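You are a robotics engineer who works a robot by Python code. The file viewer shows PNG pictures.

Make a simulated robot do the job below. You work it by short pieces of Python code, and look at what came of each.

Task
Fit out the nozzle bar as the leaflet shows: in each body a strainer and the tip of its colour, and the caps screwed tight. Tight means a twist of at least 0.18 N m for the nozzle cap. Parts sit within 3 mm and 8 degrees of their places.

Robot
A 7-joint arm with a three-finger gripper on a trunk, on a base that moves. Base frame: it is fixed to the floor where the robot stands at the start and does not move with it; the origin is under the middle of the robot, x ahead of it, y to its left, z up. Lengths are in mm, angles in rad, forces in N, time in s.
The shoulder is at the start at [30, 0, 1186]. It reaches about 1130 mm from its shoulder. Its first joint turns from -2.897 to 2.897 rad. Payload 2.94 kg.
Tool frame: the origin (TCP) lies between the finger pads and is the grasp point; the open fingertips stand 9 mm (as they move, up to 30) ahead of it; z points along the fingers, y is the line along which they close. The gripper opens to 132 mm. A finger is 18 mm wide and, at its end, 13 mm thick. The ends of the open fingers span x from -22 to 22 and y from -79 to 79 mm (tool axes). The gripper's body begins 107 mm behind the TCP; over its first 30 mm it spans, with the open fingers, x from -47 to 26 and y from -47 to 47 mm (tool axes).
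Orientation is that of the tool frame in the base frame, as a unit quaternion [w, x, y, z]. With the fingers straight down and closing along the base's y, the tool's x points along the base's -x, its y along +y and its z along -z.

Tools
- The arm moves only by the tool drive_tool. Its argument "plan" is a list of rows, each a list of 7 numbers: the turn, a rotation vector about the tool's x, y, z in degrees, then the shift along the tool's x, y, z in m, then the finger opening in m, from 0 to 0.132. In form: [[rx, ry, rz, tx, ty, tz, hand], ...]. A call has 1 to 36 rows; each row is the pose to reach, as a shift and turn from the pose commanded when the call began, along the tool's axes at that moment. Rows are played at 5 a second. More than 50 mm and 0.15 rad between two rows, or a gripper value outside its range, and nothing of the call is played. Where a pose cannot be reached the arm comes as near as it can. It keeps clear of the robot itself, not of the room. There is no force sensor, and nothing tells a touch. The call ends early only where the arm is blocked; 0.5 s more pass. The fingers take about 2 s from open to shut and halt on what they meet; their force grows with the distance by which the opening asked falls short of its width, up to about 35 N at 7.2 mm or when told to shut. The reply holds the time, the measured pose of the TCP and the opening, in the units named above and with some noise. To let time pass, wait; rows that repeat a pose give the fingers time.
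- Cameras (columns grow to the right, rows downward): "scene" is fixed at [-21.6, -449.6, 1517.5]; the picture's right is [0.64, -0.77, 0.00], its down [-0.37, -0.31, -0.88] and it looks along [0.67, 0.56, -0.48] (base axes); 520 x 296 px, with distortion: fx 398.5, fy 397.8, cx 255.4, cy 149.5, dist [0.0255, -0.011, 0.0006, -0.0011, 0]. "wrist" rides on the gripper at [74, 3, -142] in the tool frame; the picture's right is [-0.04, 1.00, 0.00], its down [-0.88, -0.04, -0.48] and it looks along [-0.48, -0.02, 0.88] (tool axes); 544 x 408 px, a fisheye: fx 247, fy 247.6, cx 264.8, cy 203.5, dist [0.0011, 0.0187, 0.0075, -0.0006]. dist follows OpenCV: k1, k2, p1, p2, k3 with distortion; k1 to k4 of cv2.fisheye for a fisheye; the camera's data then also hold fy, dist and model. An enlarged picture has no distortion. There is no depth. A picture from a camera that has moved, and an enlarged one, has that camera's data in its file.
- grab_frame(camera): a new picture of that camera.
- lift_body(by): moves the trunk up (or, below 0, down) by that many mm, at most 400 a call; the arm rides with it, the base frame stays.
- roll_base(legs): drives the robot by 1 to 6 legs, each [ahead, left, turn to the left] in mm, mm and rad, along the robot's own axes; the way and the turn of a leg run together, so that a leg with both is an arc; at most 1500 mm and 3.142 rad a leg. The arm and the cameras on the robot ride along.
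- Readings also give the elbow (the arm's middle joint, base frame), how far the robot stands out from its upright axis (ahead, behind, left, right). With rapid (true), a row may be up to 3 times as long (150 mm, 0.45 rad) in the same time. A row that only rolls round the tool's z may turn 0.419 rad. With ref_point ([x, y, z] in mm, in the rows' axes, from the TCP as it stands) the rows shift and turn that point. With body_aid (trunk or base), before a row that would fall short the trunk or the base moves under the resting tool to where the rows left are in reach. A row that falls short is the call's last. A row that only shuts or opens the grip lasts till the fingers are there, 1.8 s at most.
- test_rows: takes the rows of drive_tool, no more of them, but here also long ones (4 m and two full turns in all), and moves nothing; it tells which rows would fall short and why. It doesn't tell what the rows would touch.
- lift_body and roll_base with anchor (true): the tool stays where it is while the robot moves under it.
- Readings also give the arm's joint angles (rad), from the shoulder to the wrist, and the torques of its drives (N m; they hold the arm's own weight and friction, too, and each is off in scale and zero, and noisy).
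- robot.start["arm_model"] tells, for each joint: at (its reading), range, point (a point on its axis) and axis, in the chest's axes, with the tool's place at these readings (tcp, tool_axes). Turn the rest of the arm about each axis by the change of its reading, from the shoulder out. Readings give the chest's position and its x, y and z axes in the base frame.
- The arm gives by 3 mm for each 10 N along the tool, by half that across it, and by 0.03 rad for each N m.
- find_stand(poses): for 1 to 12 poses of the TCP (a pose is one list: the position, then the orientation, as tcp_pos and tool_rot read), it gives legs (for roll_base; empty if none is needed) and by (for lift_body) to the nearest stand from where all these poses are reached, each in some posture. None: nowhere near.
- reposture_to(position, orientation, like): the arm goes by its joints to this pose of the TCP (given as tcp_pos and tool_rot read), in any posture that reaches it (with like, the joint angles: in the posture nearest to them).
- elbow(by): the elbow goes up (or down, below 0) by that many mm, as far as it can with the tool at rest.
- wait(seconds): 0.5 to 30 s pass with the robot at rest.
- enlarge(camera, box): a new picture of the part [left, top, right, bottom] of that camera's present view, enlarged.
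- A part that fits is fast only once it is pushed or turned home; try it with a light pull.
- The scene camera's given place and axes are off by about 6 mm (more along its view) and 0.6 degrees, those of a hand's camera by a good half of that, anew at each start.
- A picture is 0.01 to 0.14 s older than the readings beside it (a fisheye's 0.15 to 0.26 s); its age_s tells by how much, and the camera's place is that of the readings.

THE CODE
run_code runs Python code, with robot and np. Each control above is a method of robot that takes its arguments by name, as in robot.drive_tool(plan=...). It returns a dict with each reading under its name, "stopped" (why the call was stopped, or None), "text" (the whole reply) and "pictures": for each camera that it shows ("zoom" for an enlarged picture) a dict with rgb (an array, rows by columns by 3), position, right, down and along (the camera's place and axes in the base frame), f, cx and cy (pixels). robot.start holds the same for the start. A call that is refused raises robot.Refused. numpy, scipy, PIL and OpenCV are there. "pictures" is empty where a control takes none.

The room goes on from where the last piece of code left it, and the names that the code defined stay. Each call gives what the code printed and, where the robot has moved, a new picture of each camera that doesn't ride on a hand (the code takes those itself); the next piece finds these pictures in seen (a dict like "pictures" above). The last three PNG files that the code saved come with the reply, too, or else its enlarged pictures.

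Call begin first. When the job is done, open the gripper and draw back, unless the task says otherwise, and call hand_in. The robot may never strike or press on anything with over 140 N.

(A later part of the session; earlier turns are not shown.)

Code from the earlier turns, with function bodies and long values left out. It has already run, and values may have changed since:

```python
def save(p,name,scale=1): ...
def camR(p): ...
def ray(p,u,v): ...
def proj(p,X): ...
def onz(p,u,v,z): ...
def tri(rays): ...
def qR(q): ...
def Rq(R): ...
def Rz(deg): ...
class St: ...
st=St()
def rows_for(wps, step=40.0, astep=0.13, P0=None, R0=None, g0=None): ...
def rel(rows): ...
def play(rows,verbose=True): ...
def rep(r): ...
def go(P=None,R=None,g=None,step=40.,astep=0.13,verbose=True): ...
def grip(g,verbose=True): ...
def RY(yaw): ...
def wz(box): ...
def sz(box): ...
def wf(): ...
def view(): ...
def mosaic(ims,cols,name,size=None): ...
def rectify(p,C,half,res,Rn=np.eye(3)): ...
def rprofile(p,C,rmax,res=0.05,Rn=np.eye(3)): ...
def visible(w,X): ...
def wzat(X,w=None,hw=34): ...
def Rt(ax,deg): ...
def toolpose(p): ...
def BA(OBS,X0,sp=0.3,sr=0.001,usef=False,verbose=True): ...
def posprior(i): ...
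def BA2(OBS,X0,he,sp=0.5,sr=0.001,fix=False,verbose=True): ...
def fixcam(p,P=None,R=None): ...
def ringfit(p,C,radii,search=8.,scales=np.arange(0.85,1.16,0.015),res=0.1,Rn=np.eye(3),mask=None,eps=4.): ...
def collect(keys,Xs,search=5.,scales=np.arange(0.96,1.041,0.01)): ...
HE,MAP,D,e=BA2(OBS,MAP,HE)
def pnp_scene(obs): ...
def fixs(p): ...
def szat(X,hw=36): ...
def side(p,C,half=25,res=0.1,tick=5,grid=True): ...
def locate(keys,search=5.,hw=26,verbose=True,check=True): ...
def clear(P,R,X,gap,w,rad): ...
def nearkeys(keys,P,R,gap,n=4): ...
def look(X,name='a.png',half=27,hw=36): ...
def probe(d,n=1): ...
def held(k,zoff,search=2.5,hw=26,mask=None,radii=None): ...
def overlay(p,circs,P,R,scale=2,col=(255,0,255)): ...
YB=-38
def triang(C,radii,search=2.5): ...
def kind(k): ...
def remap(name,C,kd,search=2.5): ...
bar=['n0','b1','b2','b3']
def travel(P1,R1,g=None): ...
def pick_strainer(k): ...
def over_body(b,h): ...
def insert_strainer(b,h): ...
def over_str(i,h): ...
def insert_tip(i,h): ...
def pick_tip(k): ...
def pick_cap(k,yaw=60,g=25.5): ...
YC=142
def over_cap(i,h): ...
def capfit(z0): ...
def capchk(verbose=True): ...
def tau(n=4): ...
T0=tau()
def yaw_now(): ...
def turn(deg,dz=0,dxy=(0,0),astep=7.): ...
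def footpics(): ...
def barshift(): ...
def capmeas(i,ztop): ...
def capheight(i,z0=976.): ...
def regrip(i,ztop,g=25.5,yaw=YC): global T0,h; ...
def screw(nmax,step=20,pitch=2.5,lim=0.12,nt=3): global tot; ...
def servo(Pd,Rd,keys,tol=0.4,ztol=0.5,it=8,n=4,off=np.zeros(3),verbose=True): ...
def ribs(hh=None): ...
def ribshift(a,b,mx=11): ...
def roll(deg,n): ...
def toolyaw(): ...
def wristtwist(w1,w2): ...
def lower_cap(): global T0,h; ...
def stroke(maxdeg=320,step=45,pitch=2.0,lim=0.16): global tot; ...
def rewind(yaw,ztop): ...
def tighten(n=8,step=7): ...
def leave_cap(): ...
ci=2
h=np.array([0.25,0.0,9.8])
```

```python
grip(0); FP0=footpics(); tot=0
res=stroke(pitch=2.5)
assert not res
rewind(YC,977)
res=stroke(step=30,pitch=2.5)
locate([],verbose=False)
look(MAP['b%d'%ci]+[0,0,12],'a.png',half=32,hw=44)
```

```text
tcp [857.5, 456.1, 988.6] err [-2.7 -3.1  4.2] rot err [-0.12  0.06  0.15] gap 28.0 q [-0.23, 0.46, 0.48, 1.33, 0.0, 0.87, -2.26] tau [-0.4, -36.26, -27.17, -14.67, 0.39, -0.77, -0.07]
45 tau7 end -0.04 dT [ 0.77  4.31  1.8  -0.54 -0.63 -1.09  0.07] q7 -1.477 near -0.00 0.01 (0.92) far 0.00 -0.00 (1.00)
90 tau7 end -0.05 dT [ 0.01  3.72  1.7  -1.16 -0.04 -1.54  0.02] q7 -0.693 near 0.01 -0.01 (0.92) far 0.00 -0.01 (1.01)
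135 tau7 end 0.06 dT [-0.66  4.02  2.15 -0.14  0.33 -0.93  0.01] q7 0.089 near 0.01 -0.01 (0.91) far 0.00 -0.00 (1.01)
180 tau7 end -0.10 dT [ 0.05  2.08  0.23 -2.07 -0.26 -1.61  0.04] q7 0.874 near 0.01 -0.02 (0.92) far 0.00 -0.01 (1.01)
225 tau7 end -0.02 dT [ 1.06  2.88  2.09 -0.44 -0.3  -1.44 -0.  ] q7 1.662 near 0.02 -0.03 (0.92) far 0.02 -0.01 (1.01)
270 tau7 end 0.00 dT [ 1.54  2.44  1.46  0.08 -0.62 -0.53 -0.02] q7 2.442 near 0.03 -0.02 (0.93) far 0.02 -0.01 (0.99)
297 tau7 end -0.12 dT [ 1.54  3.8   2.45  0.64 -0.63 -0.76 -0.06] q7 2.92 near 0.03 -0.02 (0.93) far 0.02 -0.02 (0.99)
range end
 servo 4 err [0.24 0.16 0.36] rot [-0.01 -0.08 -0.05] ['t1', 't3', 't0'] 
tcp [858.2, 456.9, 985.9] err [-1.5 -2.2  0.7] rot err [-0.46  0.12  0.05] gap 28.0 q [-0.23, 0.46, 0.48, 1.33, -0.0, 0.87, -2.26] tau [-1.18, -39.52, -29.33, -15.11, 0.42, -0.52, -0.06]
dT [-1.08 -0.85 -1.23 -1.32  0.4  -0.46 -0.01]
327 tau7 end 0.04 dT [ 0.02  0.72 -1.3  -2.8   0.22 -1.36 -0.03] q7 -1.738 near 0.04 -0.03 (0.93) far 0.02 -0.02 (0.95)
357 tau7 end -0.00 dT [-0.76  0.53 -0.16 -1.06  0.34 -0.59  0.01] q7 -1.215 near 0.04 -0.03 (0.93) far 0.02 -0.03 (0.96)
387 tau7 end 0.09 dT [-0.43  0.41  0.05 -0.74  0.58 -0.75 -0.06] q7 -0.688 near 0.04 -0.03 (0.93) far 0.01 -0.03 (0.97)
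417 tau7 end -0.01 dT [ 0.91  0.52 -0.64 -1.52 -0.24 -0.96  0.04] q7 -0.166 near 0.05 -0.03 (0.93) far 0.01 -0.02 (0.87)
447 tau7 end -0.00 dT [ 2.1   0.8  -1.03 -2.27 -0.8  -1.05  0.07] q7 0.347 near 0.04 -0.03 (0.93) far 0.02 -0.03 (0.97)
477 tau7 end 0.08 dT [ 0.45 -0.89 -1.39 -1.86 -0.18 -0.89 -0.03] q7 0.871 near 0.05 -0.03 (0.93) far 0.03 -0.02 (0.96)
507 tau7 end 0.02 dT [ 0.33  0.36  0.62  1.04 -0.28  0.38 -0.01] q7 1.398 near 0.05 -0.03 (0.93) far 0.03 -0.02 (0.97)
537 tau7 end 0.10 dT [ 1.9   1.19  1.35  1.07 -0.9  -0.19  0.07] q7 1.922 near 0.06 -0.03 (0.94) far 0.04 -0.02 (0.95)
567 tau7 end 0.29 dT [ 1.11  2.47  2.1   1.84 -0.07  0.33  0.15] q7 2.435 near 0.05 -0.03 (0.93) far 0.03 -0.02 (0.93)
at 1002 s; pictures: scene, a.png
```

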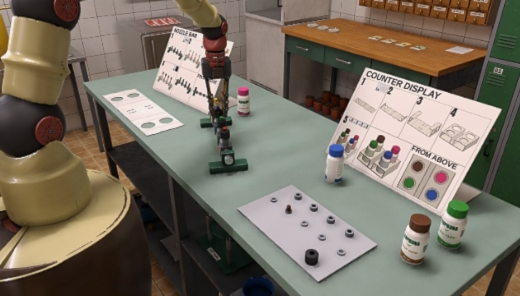

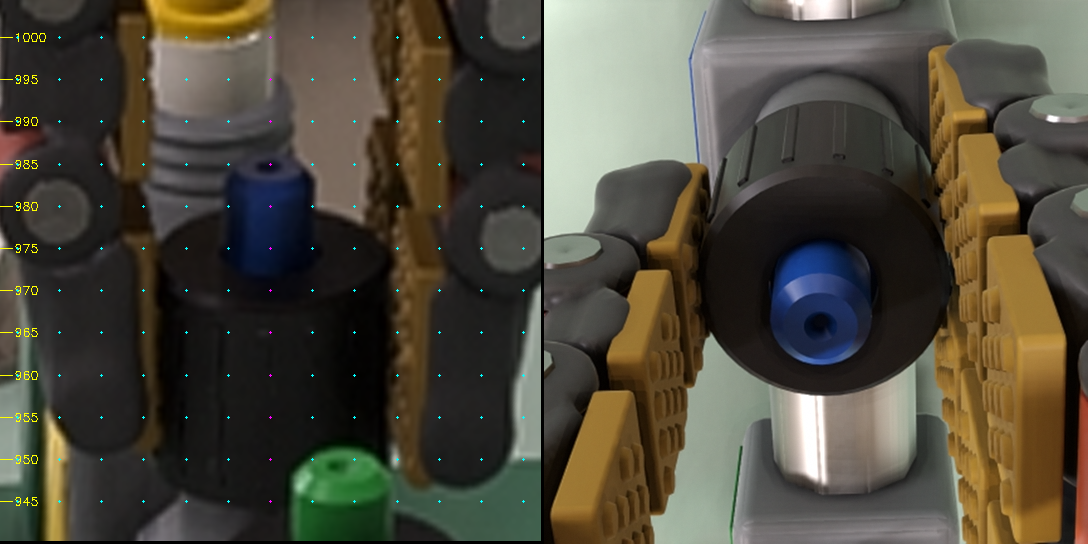

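```python
tighten()
rewind(YB,974.6)
tighten(12)
leave_cap()
```

```text
tau7 end 0.31 rest [0.2  0.27] slip -5.5 cap advance 1.5 [0.53 0.36 9.4 ] near 0.05 -0.02 (0.93) far 0.03 -0.02 (0.94)
tau7 end 0.25 rest [0.18 0.26] slip -5.5 cap advance 3.0 [0.44 0.41 9.4 ] near 0.06 -0.02 (0.93) far 0.04 -0.03 (0.94)
tau7 end 0.30 rest [0.12 0.17] slip -5.25 cap advance 4.7 [-0.16  0.25  9.4 ] near 0.06 -0.02 (0.92) far 0.04 -0.03 (0.94)
tau7 end 0.32 rest [0.11 0.09] slip -5.75 cap advance 6.1 [ 0.36 -0.04  9.4 ] near 0.05 -0.02 (0.93) far 0.04 -0.02 (0.93)
range end
 servo 3 err [ 0.05 -0.44 -0.18] rot [ 0.03 -0.02  0.14] ['t1', 't3', 't0'] 
tcp [856.8, 457.6, 984.0] err [-1.2 -1.6  2.4] rot err [-0.07  0.15  0.08] gap 27.8 q [-0.23, 0.46, 0.49, 1.33, 0.0, 0.86, 0.88] tau [-0.15, -38.0, -28.26, -13.8, 0.25, 0.28, -0.02]
dT [ 0.05  0.25  0.5   0.4   0.03  0.15 -0.02]
tau7 end 0.39 rest [0.22 0.26] slip -0.5 cap advance 6.0 [ 0.04 -0.06  9.4 ] near 0.05 -0.02 (0.93) far 0.04 -0.02 (0.98)
tau7 end 0.34 rest [0.26 0.18] slip -4.0 cap advance 9.0 [-0.35  0.06  9.4 ] near 0.05 -0.02 (0.94) far 0.04 -0.01 (0.97)
tau7 end 0.17 rest [0.12 0.18] slip -6.5 cap advance 9.5 [-0.94  0.22  9.4 ] near 0.04 -0.03 (0.92) far 0.05 -0.01 (0.98)
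tau7 end 0.33 rest [0.16 0.14] slip -6.75 cap advance 9.9 [-0.47  0.4   9.4 ] near 0.04 -0.02 (0.93) far 0.05 -0.01 (0.97)
tau7 end 0.35 rest [0.32 0.22] slip -6.5 cap advance 10.3 [-0.85  0.31  9.4 ] near 0.04 -0.02 (0.93) far 0.04 -0.01 (0.97)
q7 spring-back 0.005
loc [ 856.24  456.72 1034.8 ] vs cmd [-1.67 -2.67  2.18] vs read [0.08 0.21 0.6 ] rot [-0.21  0.29  0.06] [('t3', 0.01, 34), ('t1', 0.02, 20), ('t0', 0.01, 24)]
  rel body [ 0.06 -0.21 13.75] miss 0.03 19 12
  rel body [ 0.08 -0.12 24.01] miss 0.04 18 12
  mapped t2 [-0.03  0.07  0.  ] 0.995 17
at 1039 s; pictures: scene, a.png
```

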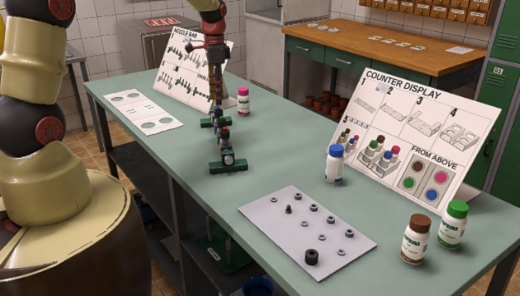

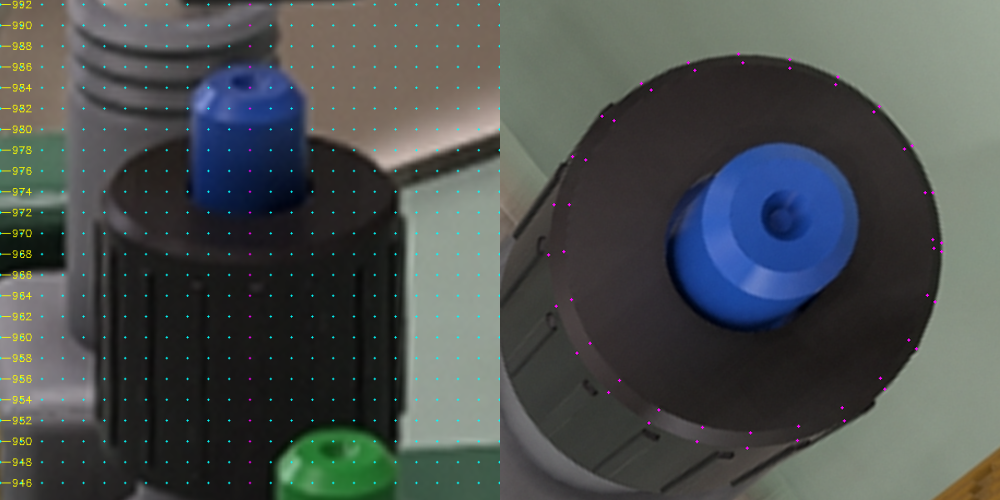

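```python
h=pick_cap('c3',yaw=65)
assert abs(h[0])<1.3 and abs(h[1])<0.7
ci=3
over_cap(ci,h)
```

```text
servo 0 err [-0.63 -0.71  0.32] rot [0.1  0.11 0.  ] ['c3'] 
 servo 1 err [-0.14  0.03 -0.78] rot [0.06 0.11 0.05] ['c3'] 
tcp [557.5, -120.5, 900.9] err [-2.9 -2.9  2.1] rot err [0.13 0.22 0.09] gap 28.3 q [0.9, 0.34, 0.65, 1.56, -0.0, 0.58, -2.04] tau [-0.77, -32.67, -25.84, -11.4, 0.06, 0.14, 0.04]
loc [ 558.01 -120.68  900.34] vs cmd [-2.37 -3.12  1.56] vs read [0. 0. 0.] rot [0.09 0.21 0.06] []
loc [ 558.47 -120.06  940.67] vs cmd [-1.91 -2.5   1.89] vs read [0. 0. 0.] rot [0.11 0.17 0.02] []
held [0.5114 0.1316 8.8525] 1.0 36.53763100557503 gap 28.3
 servo 1 err [ 0.24  0.83 -1.39] rot [-0.05  0.23 -0.19] ['t2', 't1', 't0'] 
 servo 1 err [-0.4  -0.58  0.24] rot [-0.01  0.16 -0.17] ['t2', 't1'] 
held [0.4461 0.1173 8.8518] 1.03 26.312996143097266
at 1066 s; pictures: scene, c.png, a.png
```

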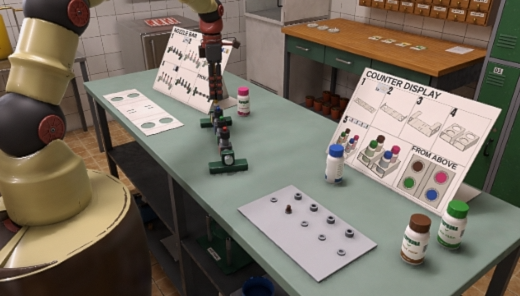

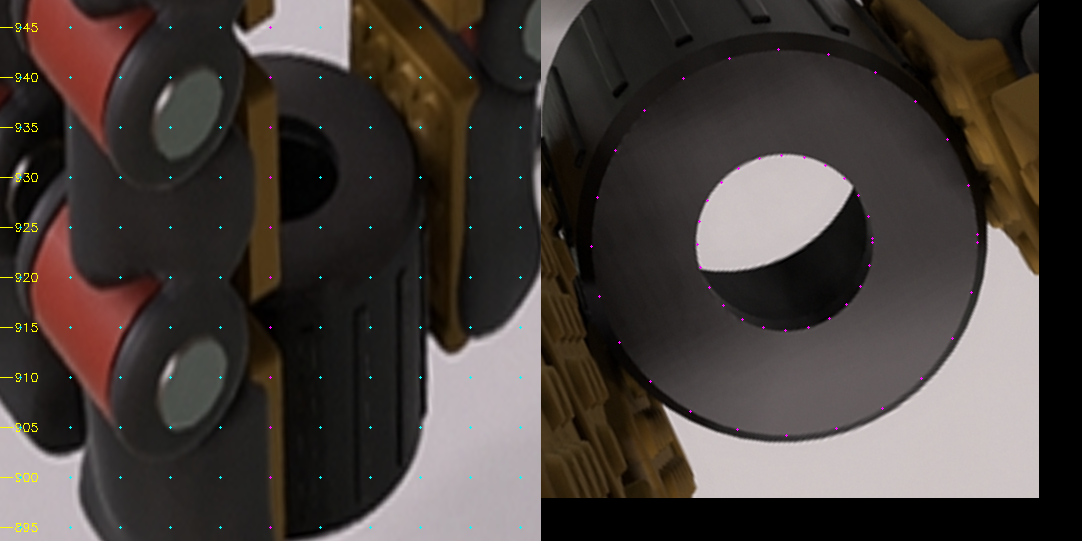

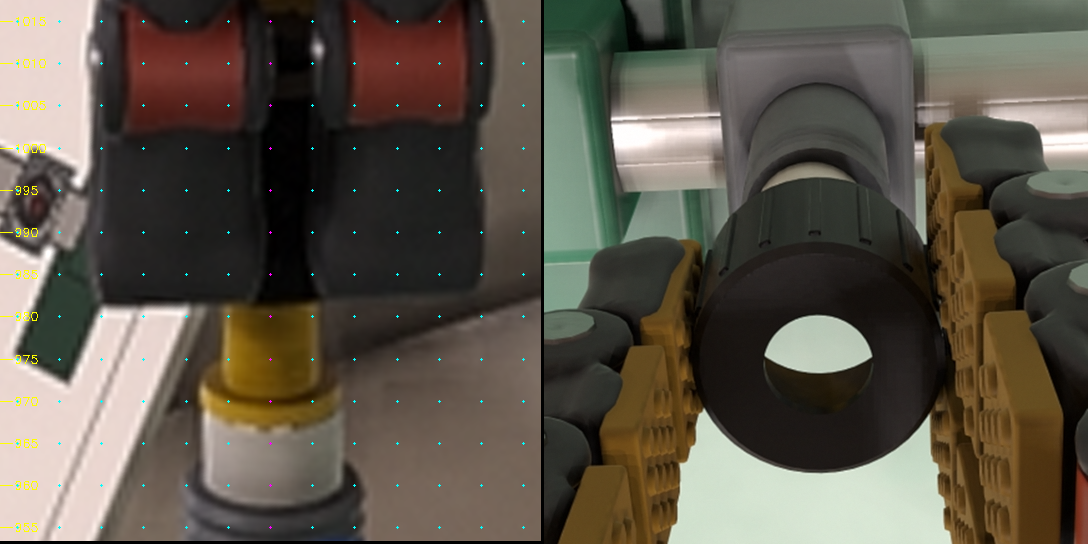

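```python
h=np.array([0.3,0.12,9.4])
e=lower_cap()
```

```text
cap in hand [0.32 0.07 9.4 ]
  bottom [-0.57 -0.42 26.75] true-cmd [-2.67 -3.11  2.88] slip [-0.  0. -0.] 43 gap 28.3 tau [-0.35, -42.19, -30.03, -15.42, 0.1, 0.09, -0.05] ['t2', 't1']
  bottom [-0.13 -0.04  7.18] true-cmd [-2.76 -3.26  3.05] slip [-0.02  0.01 -0.  ] 36 gap 28.3 tau [-0.24, -43.18, -30.14, -15.03, 0.09, 0.06, 0.01] ['t2', 't1']
  bottom [0.45 0.39 7.32] true-cmd [-2.52 -3.2   3.2 ] slip [-0.02  0.01 -0.  ] 36 gap 28.3 tau [-0.25, -42.71, -29.94, -15.13, 0.08, 0.12, -0.01] ['t2', 't1']
  bottom [-0.1   1.16  0.98] true-cmd [-3.03 -2.48  2.18] slip [-0.03  0.02 -0.  ] 36 gap 28.3 tau [0.1, -43.41, -30.0, -14.89, 0.1, 0.05, -0.04] ['t2', 't1']
  bottom [-0.06 -0.14 -1.56] true-cmd [-3.05 -3.1   1.64] slip [-0.03  0.   -0.  ] 39 gap 28.3 tau [-0.17, -42.8, -29.88, -15.11, 0.05, 0.09, -0.03] ['t2', 't1']
   dT [-0.09 -0.19  0.02  0.23  0.01 -0.01 -0.  ]
  bottom [-0.03 -0.02 -4.16] true-cmd [-3.04 -3.04  1.04] slip [-0.02  0.01 -0.  ] 35 gap 28.3 tau [-0.42, -43.35, -29.96, -14.59, 0.05, 0.07, 0.0] ['t2', 't1']
   dT [ 0.09  0.14 -0.05  0.13  0.01  0.05 -0.03]
  bottom [-0.24  0.07 -5.69] true-cmd [-3.15 -2.9   1.51] slip [ 0.05 -0.01 -0.  ] 34 gap 28.3 tau [-1.12, -42.79, -31.32, -16.56, 0.21, -0.27, 0.01] ['t2', 't1']
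   dT [-0.26 -0.22 -1.33 -1.42  0.17 -0.5   0.02]
  bottom [-0.15  0.1  -5.55] true-cmd [-3.21 -2.8   3.64] slip [ 0.07  0.03 -0.  ] 35 gap 28.3 tau [-0.98, -40.17, -29.45, -15.95, 0.37, -0.66, -0.03] ['t2', 't1']
   dT [-0.47  2.26  0.78 -0.38  0.24 -0.86 -0.02]
at 1081 s; pictures: scene, b.png
```

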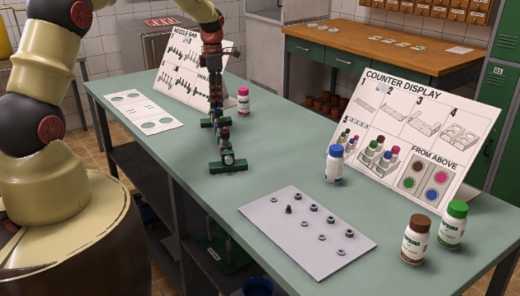

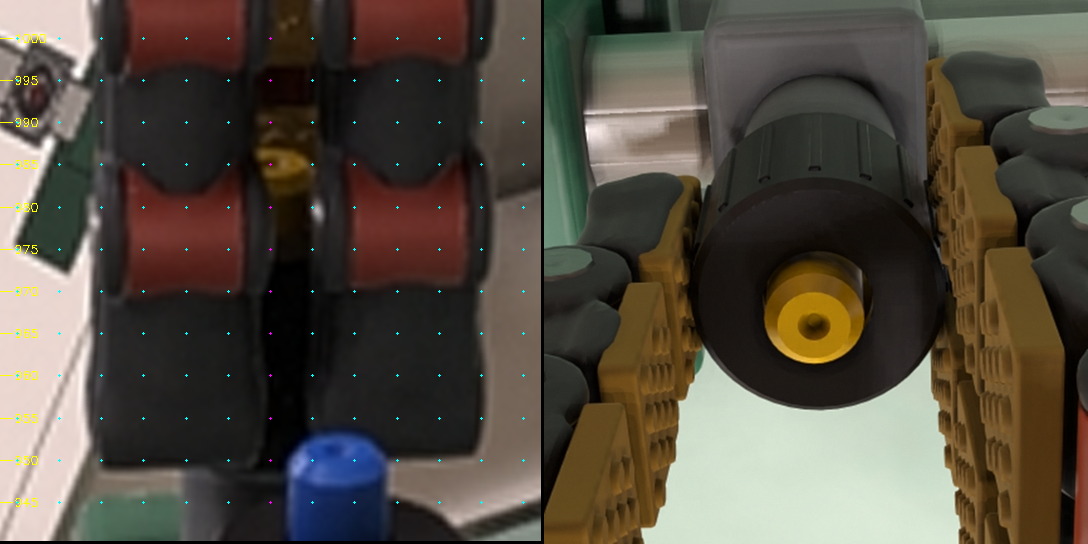

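```python
grip(0); FP0=footpics(); tot=0
res=stroke(pitch=2.3)
assert not res
rewind(YC,977)
res=stroke(step=30,pitch=2.5)
locate([],verbose=False)
look(MAP['b%d'%ci]+[0,0,12],'a.png',half=32,hw=44)
```

```text
tcp [906.9, 520.2, 987.4] err [-2.5 -2.6  2.7] rot err [-0.21  0.29 -0.06] gap 27.6 q [-0.3, 0.63, 0.4, 1.13, -0.0, 0.98, -2.19] tau [-1.01, -40.43, -29.21, -15.79, 0.36, -0.83, -0.09]
45 tau7 end 0.00 dT [-1.33  1.94 -0.02 -1.47  0.59 -1.4   0.04] q7 -1.403 near 0.00 -0.00 (0.92) far -0.00 -0.00 (1.02)
90 tau7 end 0.05 dT [-1.26  0.45 -0.86 -1.9   0.48 -1.26  0.04] q7 -0.62 near -0.00 -0.01 (0.92) far 0.00 -0.01 (1.01)
135 tau7 end -0.10 dT [-1.21  1.95  0.76 -0.54  0.12 -0.94  0.08] q7 0.162 near -0.01 -0.01 (0.92) far -0.00 -0.01 (1.01)
180 tau7 end -0.03 dT [-1.55  2.41 -0.61 -2.35  0.29 -1.43 -0.02] q7 0.942 near -0.00 -0.01 (0.93) far 0.00 -0.02 (1.02)
225 tau7 end 0.01 dT [-1.26  0.84 -1.78 -3.06  0.44 -1.14  0.07] q7 1.733 near -0.01 -0.03 (0.92) far -0.00 -0.01 (1.01)
270 tau7 end 0.03 dT [-1.1   1.14 -1.6  -2.65  0.74 -1.32 -0.04] q7 2.525 near -0.01 -0.04 (0.93) far 0.00 -0.01 (1.02)
293 tau7 end -0.05 dT [-0.55  0.04 -0.22 -1.01  0.18 -1.03 -0.02] q7 2.922 near -0.01 -0.05 (0.93) far -0.01 -0.02 (1.00)
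range end
 servo 2 err [-0.34 -0.16 -0.03] rot [0.24 0.05 0.07] ['t2', 't1'] 
tcp [907.0, 519.1, 985.6] err [-3.4 -2.9  0.7] rot err [-0.08  0.37  0.05] gap 28.1 q [-0.3, 0.62, 0.4, 1.14, 0.0, 0.97, -2.19] tau [-0.1, -42.34, -29.69, -14.75, -0.15, 0.3, 0.01]
dT [ 0.38  0.5  -0.01  0.22 -0.22  0.29 -0.01]
323 tau7 end 0.01 dT [ 1.9  -0.22  0.57  0.3  -0.86 -0.11 -0.01] q7 -1.677 near -0.00 -0.05 (0.93) far 0.00 -0.02 (0.99)
353 tau7 end 0.05 dT [ 0.7   0.01 -1.04 -2.1  -0.29 -1.14  0.  ] q7 -1.147 near -0.01 -0.05 (0.92) far 0.01 -0.02 (0.99)
383 tau7 end 0.06 dT [ 2.56  0.28 -0.69 -1.7  -0.88 -0.8  -0.01] q7 -0.62 near -0.00 -0.04 (0.92) far 0.01 -0.02 (0.97)
413 tau7 end -0.01 dT [ 2.56  0.02 -0.91 -1.62 -1.14 -0.84  0.08] q7 -0.106 near 0.00 -0.05 (0.92) far 0.02 -0.02 (0.97)
443 tau7 end 0.01 dT [ 1.19 -1.51 -1.77 -1.81 -0.44 -0.4   0.08] q7 0.424 near -0.00 -0.05 (0.92) far 0.03 -0.02 (0.96)
473 tau7 end -0.02 dT [ 1.98  0.38  0.14 -0.11 -0.68 -0.06  0.01] q7 0.951 near -0.00 -0.03 (0.92) far 0.03 -0.02 (0.97)
503 tau7 end 0.01 dT [ 2.71  0.15 -1.34 -2.01 -0.97 -0.74 -0.01] q7 1.47 near 0.01 -0.04 (0.92) far 0.03 -0.02 (0.95)
533 tau7 end 0.10 dT [ 1.27  0.47 -0.81 -1.38 -0.35 -0.43  0.  ] q7 1.984 near 0.00 -0.04 (0.93) far 0.04 -0.02 (0.96)
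563 tau7 end 0.24 dT [ 2.21  0.38  0.06  0.3  -0.74  0.14  0.16] q7 2.506 near 0.00 -0.04 (0.92) far 0.05 -0.02 (0.96)
at 1142 s; pictures: scene, a.png
```

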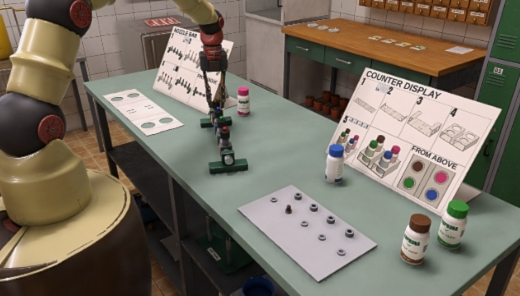

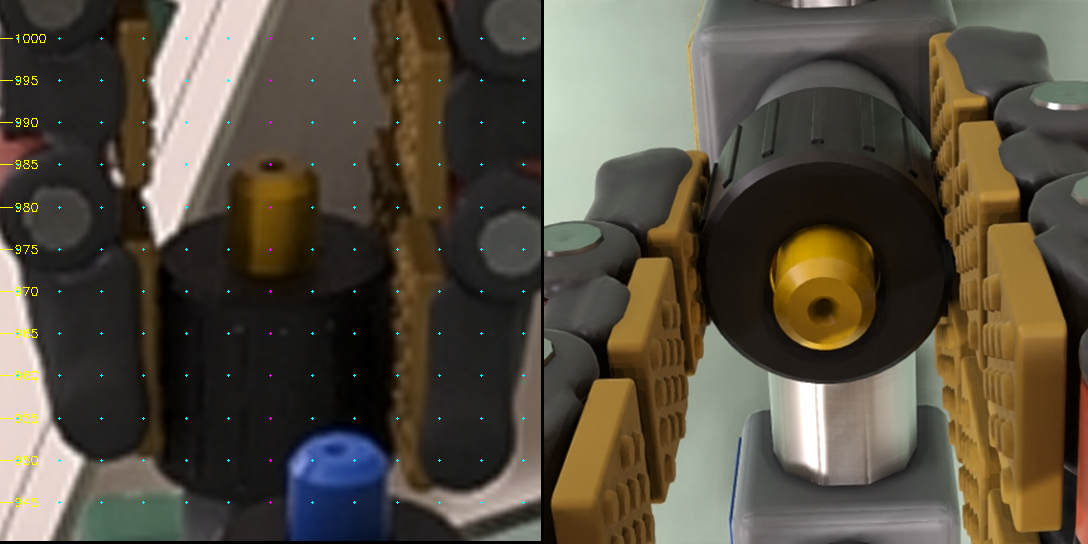

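```python
tighten()
rewind(YB,974.6)
tighten(12)
leave_cap()
```

```text
tau7 end 0.31 rest [0.24 0.14] slip -0.75 cap advance 6.1 [0.46 0.21 9.4 ] near 0.00 -0.04 (0.93) far 0.04 -0.01 (0.97)
tau7 end 0.35 rest [0.1  0.18] slip -1.75 cap advance 11.3 [0.03 0.17 9.4 ] near 0.01 -0.04 (0.92) far 0.05 -0.02 (0.97)
tau7 end 0.36 rest [0.19 0.22] slip -3.25 cap advance 15.3 [-0.47  0.18  9.4 ] near 0.00 -0.04 (0.93) far 0.06 -0.02 (0.95)
range end
 servo 1 err [0.36 0.1  0.24] rot [0.06 0.18 0.07] ['t2', 't1'] 
tcp [906.2, 519.0, 981.9] err [-2.2 -3.2  0.6] rot err [-0.07  0.22  0.12] gap 27.9 q [-0.3, 0.63, 0.4, 1.13, 0.0, 0.97, 0.95] tau [-0.44, -43.39, -30.28, -15.51, 0.3, -0.08, -0.08]
dT [-0.24  0.1  -0.98 -0.82 -0.01 -0.04 -0.  ]
tau7 end 0.30 rest [0.16 0.17] slip -6.0 cap advance 0.6 [-0.8  -0.05  9.4 ] near 0.01 -0.03 (0.93) far 0.05 -0.03 (0.92)
tau7 end 0.36 rest [0.21 0.28] slip -3.0 cap advance 4.5 [-0.18  0.02  9.4 ] near 0.00 -0.03 (0.92) far 0.05 -0.03 (0.92)
tau7 end 0.40 rest [0.24 0.24] slip -4.0 cap advance 7.4 [-0.94  0.08  9.4 ] near 0.00 -0.02 (0.92) far 0.06 -0.02 (0.92)
tau7 end 0.28 rest [0.22 0.25] slip -6.0 cap advance 8.6 [-0.8   0.25  9.4 ] near -0.00 -0.02 (0.92) far 0.06 -0.02 (0.93)
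tau7 end 0.20 rest [0.11 0.22] slip -6.0 cap advance 9.7 [-0.68  0.15  9.4 ] near -0.00 -0.01 (0.92) far 0.07 -0.02 (0.94)
tau7 end 0.36 rest [0.25 0.3 ] slip -6.25 cap advance 10.4 [-0.88  0.14  9.39] near 0.01 -0.01 (0.93) far 0.07 -0.01 (0.94)
tau7 end 0.29 rest [0.13 0.13] slip -6.25 cap advance 11.2 [0.01 0.04 9.4 ] near 0.00 -0.01 (0.92) far 0.08 -0.01 (0.95)
q7 spring-back 0.011
loc [ 905.47  519.18 1034.8 ] vs cmd [-2.81 -3.27  2.52] vs read [-1.63  0.77  0.99] rot [-0.25 -0.15  0.18] [('t2', 0.05, 20), ('t1', 0.04, 22)]
  rel body [ 0.53 -0.17 13.75] miss 0.16 21 10
  rel body [ 0.77  0.03 24.  ] miss 0.16 23 13
  mapped t3 [0.47 0.3  0.  ] 0.995 21
at 1181 s; pictures: scene, a.png
```

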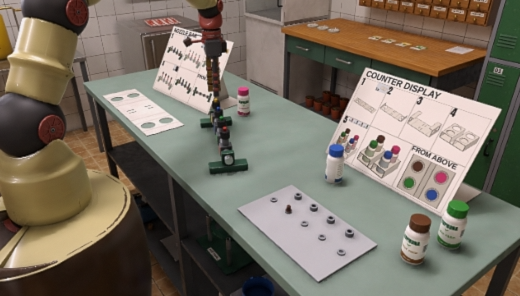

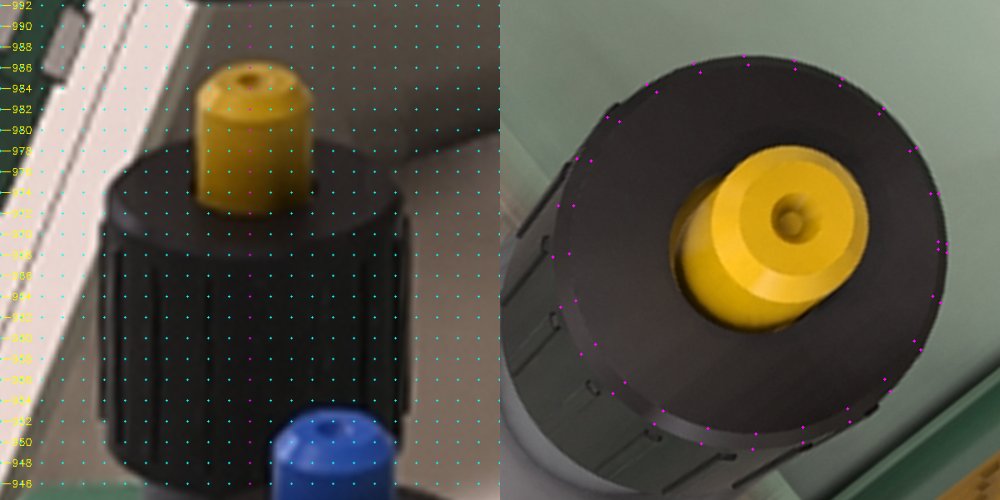

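```python
def recheck(i):
    global ci,FP0
    ci=i; B=MAP['b%d'%i]
    go(np.r_[B[:2],1036]-st.bias,RY(YB),step=20,verbose=False)
    servo(np.r_[B[:2],1036],RY(YB),[k for k in bar if k[1]!=str(i)],tol=1.5,ztol=2,it=3,n=3)
    FP0=footpics()
    regrip(i,974.6,g=0,yaw=YB); go(st.P+[0,0,-1.5],verbose=False)
    tighten(8)
    q0=robot.wait(seconds=0.5)['joint angles'][6]; grip(42,False); print('q7 spring-back',round(st.last['joint angles'][6]-q0,3))
    go(st.P+[0,0,52],step=10,verbose=False); go(st.P,RY(YB),verbose=False)
recheck(0); recheck(1)
```

```text
servo 0 err [-0.44 -0.08 -0.32] rot [-0.2  -0.16  0.19] ['t1', 't2', 't3'] 
 servo 8 err [ 0.12  0.57 -0.88] rot [-0.17 -0.14 -0.32] ['t1', 't2'] 
tcp [757.7, 330.9, 984.9] err [-1.9 -3.2  3. ] rot err [-0.33  0.05  0.02] gap 28.0 q [-0.04, 0.19, 0.6, 1.64, -0.0, 0.7, 0.7] tau [-0.53, -29.09, -25.38, -12.79, 0.48, -0.09, -0.03]
dT [-0.24  0.91  0.44 -0.42  0.28 -0.26  0.01]
tau7 end 0.38 rest [0.34 0.2 ] slip -5.5 cap advance 0.7 [-0.57  0.09  9.4 ] near 0.01 -0.01 (0.92) far -0.00 0.01 (0.87)
tau7 end 0.40 rest [0.42 0.28] slip -6.25 cap advance 1.6 [0.19 0.12 9.4 ] near -0.00 0.00 (0.92) far -0.00 0.00 (0.98)
tau7 end 0.32 rest [0.16 0.2 ] slip -6.25 cap advance 2.5 [-0.38  0.25  9.4 ] near 0.01 0.00 (0.91) far 0.00 0.00 (1.01)
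tau7 end 0.34 rest [0.3 0.2] slip -6.5 cap advance 2.9 [-0.48  0.26  9.4 ] near -0.00 0.00 (0.92) far -0.01 -0.01 (1.00)
q7 spring-back 0.0
 servo 0 err [0.98 0.47 1.3 ] rot [-0.25  0.18 -0.08] ['t0', 't2', 't3'] 
 servo 6 err [-0.45  0.01 -0.31] rot [ 0.01 -0.2  -0.04] ['t0', 't2', 't3'] 
tcp [807.3, 393.6, 982.5] err [-1.1 -4.1  0.5] rot err [-0.18 -0.05 -0.01] gap 27.7 q [-0.15, 0.31, 0.55, 1.5, 0.0, 0.77, 0.8] tau [0.47, -34.72, -26.19, -11.82, -0.02, 0.46, 0.08]
dT [ 0.63 -0.02  0.55  1.27 -0.34  0.61  0.1 ]
tau7 end 0.35 rest [0.2  0.11] slip -6.25 cap advance 0.1 [-1.4   0.16  9.4 ] near -0.00 0.00 (0.92) far -0.02 -0.01 (0.82)
tau7 end 0.43 rest [0.41 0.26] slip -9.5 cap advance -2.2 [-2.02  0.53  9.41] near -0.00 0.00 (0.92) far 0.01 -0.00 (0.90)
tau7 end 0.33 rest [0.09 0.3 ] slip -3.5 cap advance 1.1 [-1.22  0.1   9.41] near -0.02 0.01 (0.92) far 0.01 0.00 (0.94)
tau7 end 0.42 rest [0.32 0.23] slip -6.75 cap advance 1.4 [-1.58  0.28  9.4 ] near -0.02 0.01 (0.92) far 0.01 0.00 (0.84)
q7 spring-back 0.01
at 1243 s; pictures: scene, 4000_zoom.png, 4004_zoom.png, 4005_zoom.png
```

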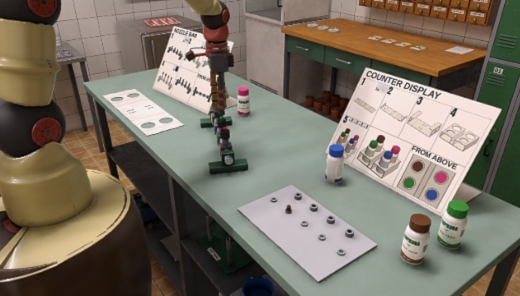

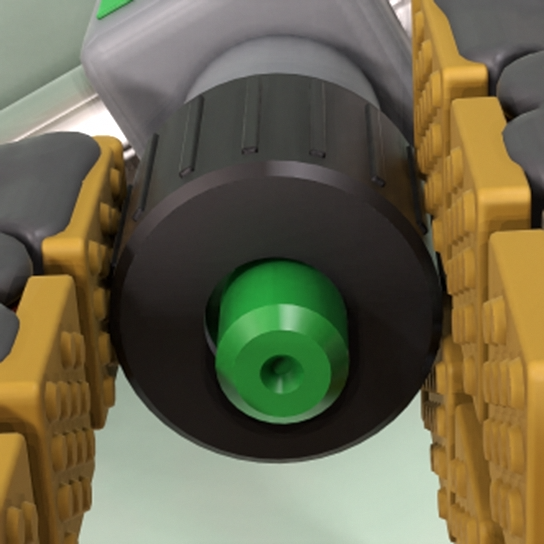

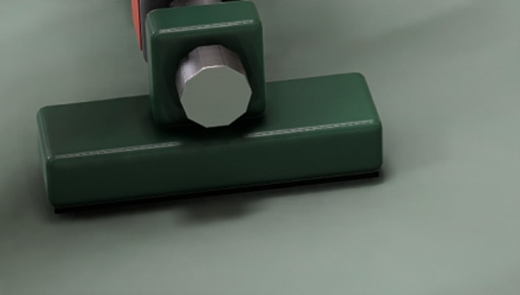

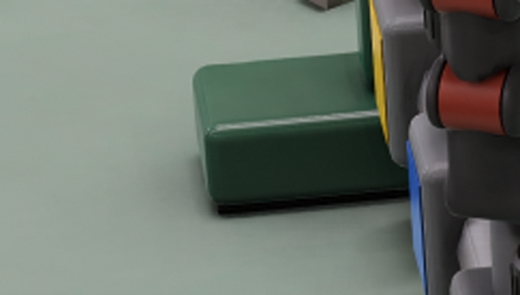

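```python
recheck(2); recheck(3)
go(st.P+[0,0,60],step=15,verbose=False)
go([830,420,1110],RY(YB),132,verbose=False); grip(132)
P,R=locate(bar)
ims=[]
for i in range(4):
    rs=capheight(i,974.5); ims.append(fixcam(wzat(MAP['b%d'%i]+[0,0,0],st.w,24),P,R)['rgb'])
mosaic(ims,2,'a.png')
go([640,200,1200],RY(0),132)
save(sz([185,95,265,180]),'b.png',2)
save(robot.grab_frame(camera='scene')['pictures']['scene'],'c.png',2)
```

```text
servo 1 err [ 0.25 -0.08  0.63] rot [-0.28  0.06  0.17] ['t1', 't3', 't0'] 
 servo 3 err [ 0.24  0.15 -0.91] rot [-0.1  -0.19  0.18] ['t1', 't3', 't0'] 
tcp [857.7, 456.8, 982.2] err [-1.1 -3.1  0.3] rot err [-0.31  0.16  0.18] gap 27.8 q [-0.23, 0.46, 0.49, 1.33, -0.0, 0.86, 0.88] tau [0.1, -38.75, -27.95, -13.57, 0.09, -0.01, 0.05]
dT [ 0.19 -0.15  0.2   0.49 -0.22  0.12  0.02]
tau7 end 0.36 rest [0.32 0.19] slip -5.75 cap advance 0.9 [-1.23  0.03  9.4 ] near 0.01 0.00 (0.92) far 0.00 0.00 (1.03)
tau7 end 0.35 rest [0.34 0.28] slip -6.0 cap advance 1.7 [-0.21 -0.06  9.4 ] near 0.00 -0.00 (0.92) far -0.00 -0.00 (1.03)
tau7 end 0.23 rest [0.22 0.29] slip -6.0 cap advance 2.5 [-1.17  0.07  9.4 ] near -0.00 -0.01 (0.92) far 0.00 0.00 (1.00)
tau7 end 0.33 rest [0.31 0.29] slip -7.0 cap advance 2.8 [-0.37  0.31  9.4 ] near -0.01 -0.01 (0.92) far 0.00 -0.00 (1.00)
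q7 spring-back 0.005
 servo 1 err [ 0.35 -0.33  0.41] rot [-0.03  0.15  0.02] ['t2', 't1', 't0'] 
 servo 5 err [ 0.11  0.04 -0.35] rot [-0.04  0.17  0.01] ['t2', 't1'] 
tcp [906.9, 519.0, 982.3] err [-0.9 -4.2  0.4] rot err [-0.14  0.29  0.08] gap 27.7 q [-0.3, 0.63, 0.41, 1.13, 0.0, 0.97, 0.95] tau [0.0, -42.55, -29.4, -14.45, -0.01, 0.24, -0.07]
dT [ 0.35  0.48  0.66  0.66 -0.2   0.26  0.02]
tau7 end 0.27 rest [0.31 0.11] slip -6.25 cap advance 0.1 [-0.78  0.34  9.4 ] near -0.00 -0.00 (0.92) far 0.00 -0.00 (1.03)
tau7 end 0.36 rest [0.33 0.21] slip -6.75 cap advance 0.4 [-1.06  0.17  9.4 ] near -0.01 0.00 (0.91) far 0.01 0.00 (1.00)
tau7 end 0.24 rest [0.13 0.3 ] slip -6.5 cap advance 1.1 [-0.59 -0.09  9.4 ] near -0.01 0.01 (0.92) far 0.01 0.01 (1.01)
tau7 end 0.37 rest [0.29 0.19] slip -5.75 cap advance 2.2 [-1.44 -0.01  9.4 ] near -0.01 0.00 (0.92) far 0.02 0.01 (1.01)
q7 spring-back 0.009
tcp [828.3, 416.3, 1112.0] err [-1.7 -3.7  2. ] rot err [-0.25  0.33 -0.03] gap 131.9 q [-0.18, 0.26, 0.43, 1.41, -0.0, 1.04, 0.83] tau [-0.09, -34.1, -27.68, -15.23, 0.22, -0.06, -0.04]
loc [ 827.67  415.55 1112.65] vs cmd [-2.33 -4.45  2.65] vs read [-1.19 -0.2   0.87] rot [-0.24  0.23  0.14] [('t0', 0.05, 22), ('t1', 0.04, 23), ('t2', 0.08, 28), ('t3', 0.07, 32)]
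  rel body [-0.34 -0.39 13.35] miss 0.08 14 15
  rel body [-0.15 -0.49 23.62] miss 0.08 20 18
  rel body [-0.07 -0.2  13.5 ] miss 0.05 19 10
  rel body [ 0.45  0.18 23.8 ] miss 0.09 22 17
  rel body [ 0.33 -0.06 13.63] miss 0.11 28 11
  rel body [ 0.29  0.08 23.94] miss 0.1 27 17
  rel body [ 0.65  0.08 13.66] miss 0.25 24 12
  rel body [ 0.92  0.26 23.9 ] miss 0.19 28 18
tcp [637.0, 194.2, 1202.2] err [-3.  -5.8  2.2] rot err [ 0.    0.34 -0.11] gap 131.9 q [0.27, -0.21, 0.44, 1.82, -0.0, 1.1, -0.28] tau [-0.28, -17.64, -22.02, -15.49, 0.27, 0.12, -0.06]
at 1306 s; pictures: scene, a.png, b.png, c.png
```

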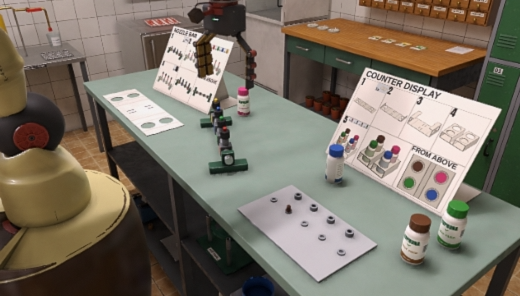

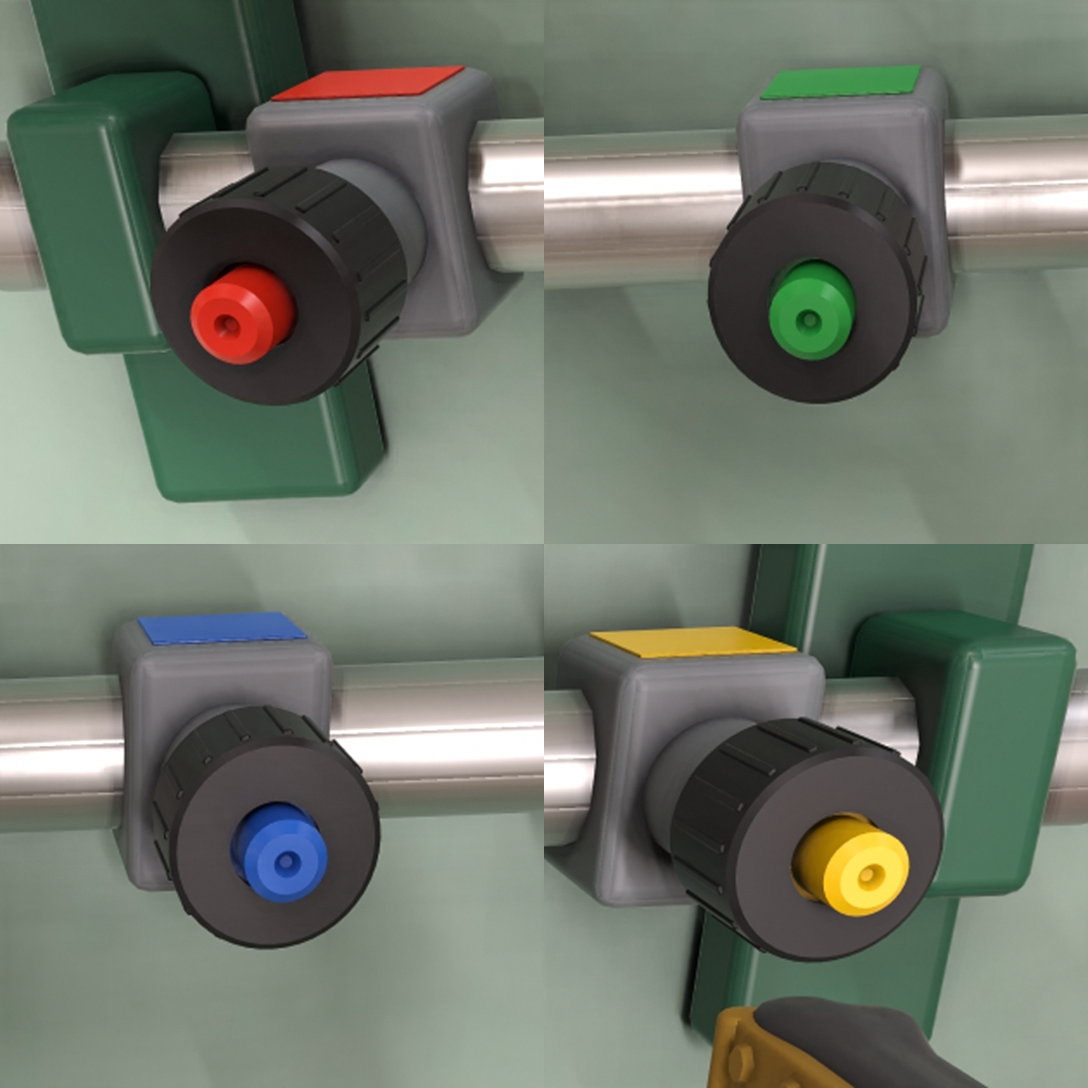

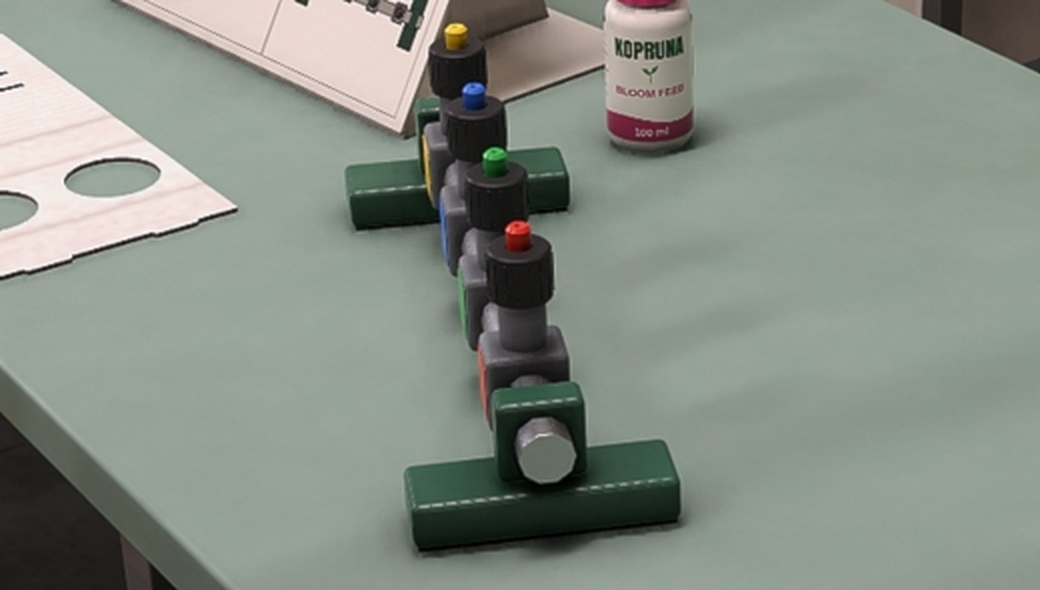

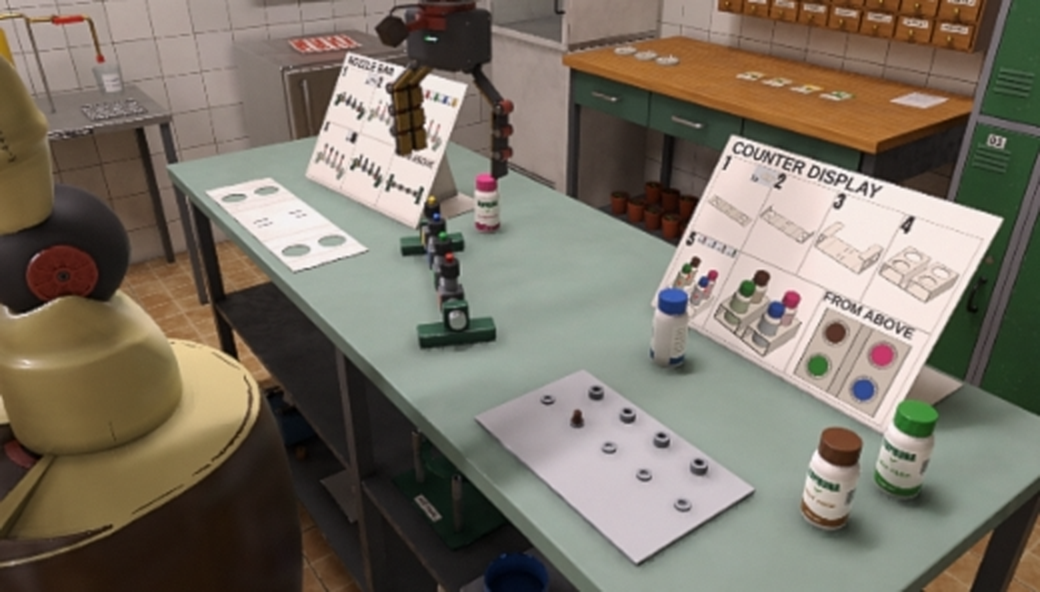

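Request:
hand_in()

```text
Handed in.
```

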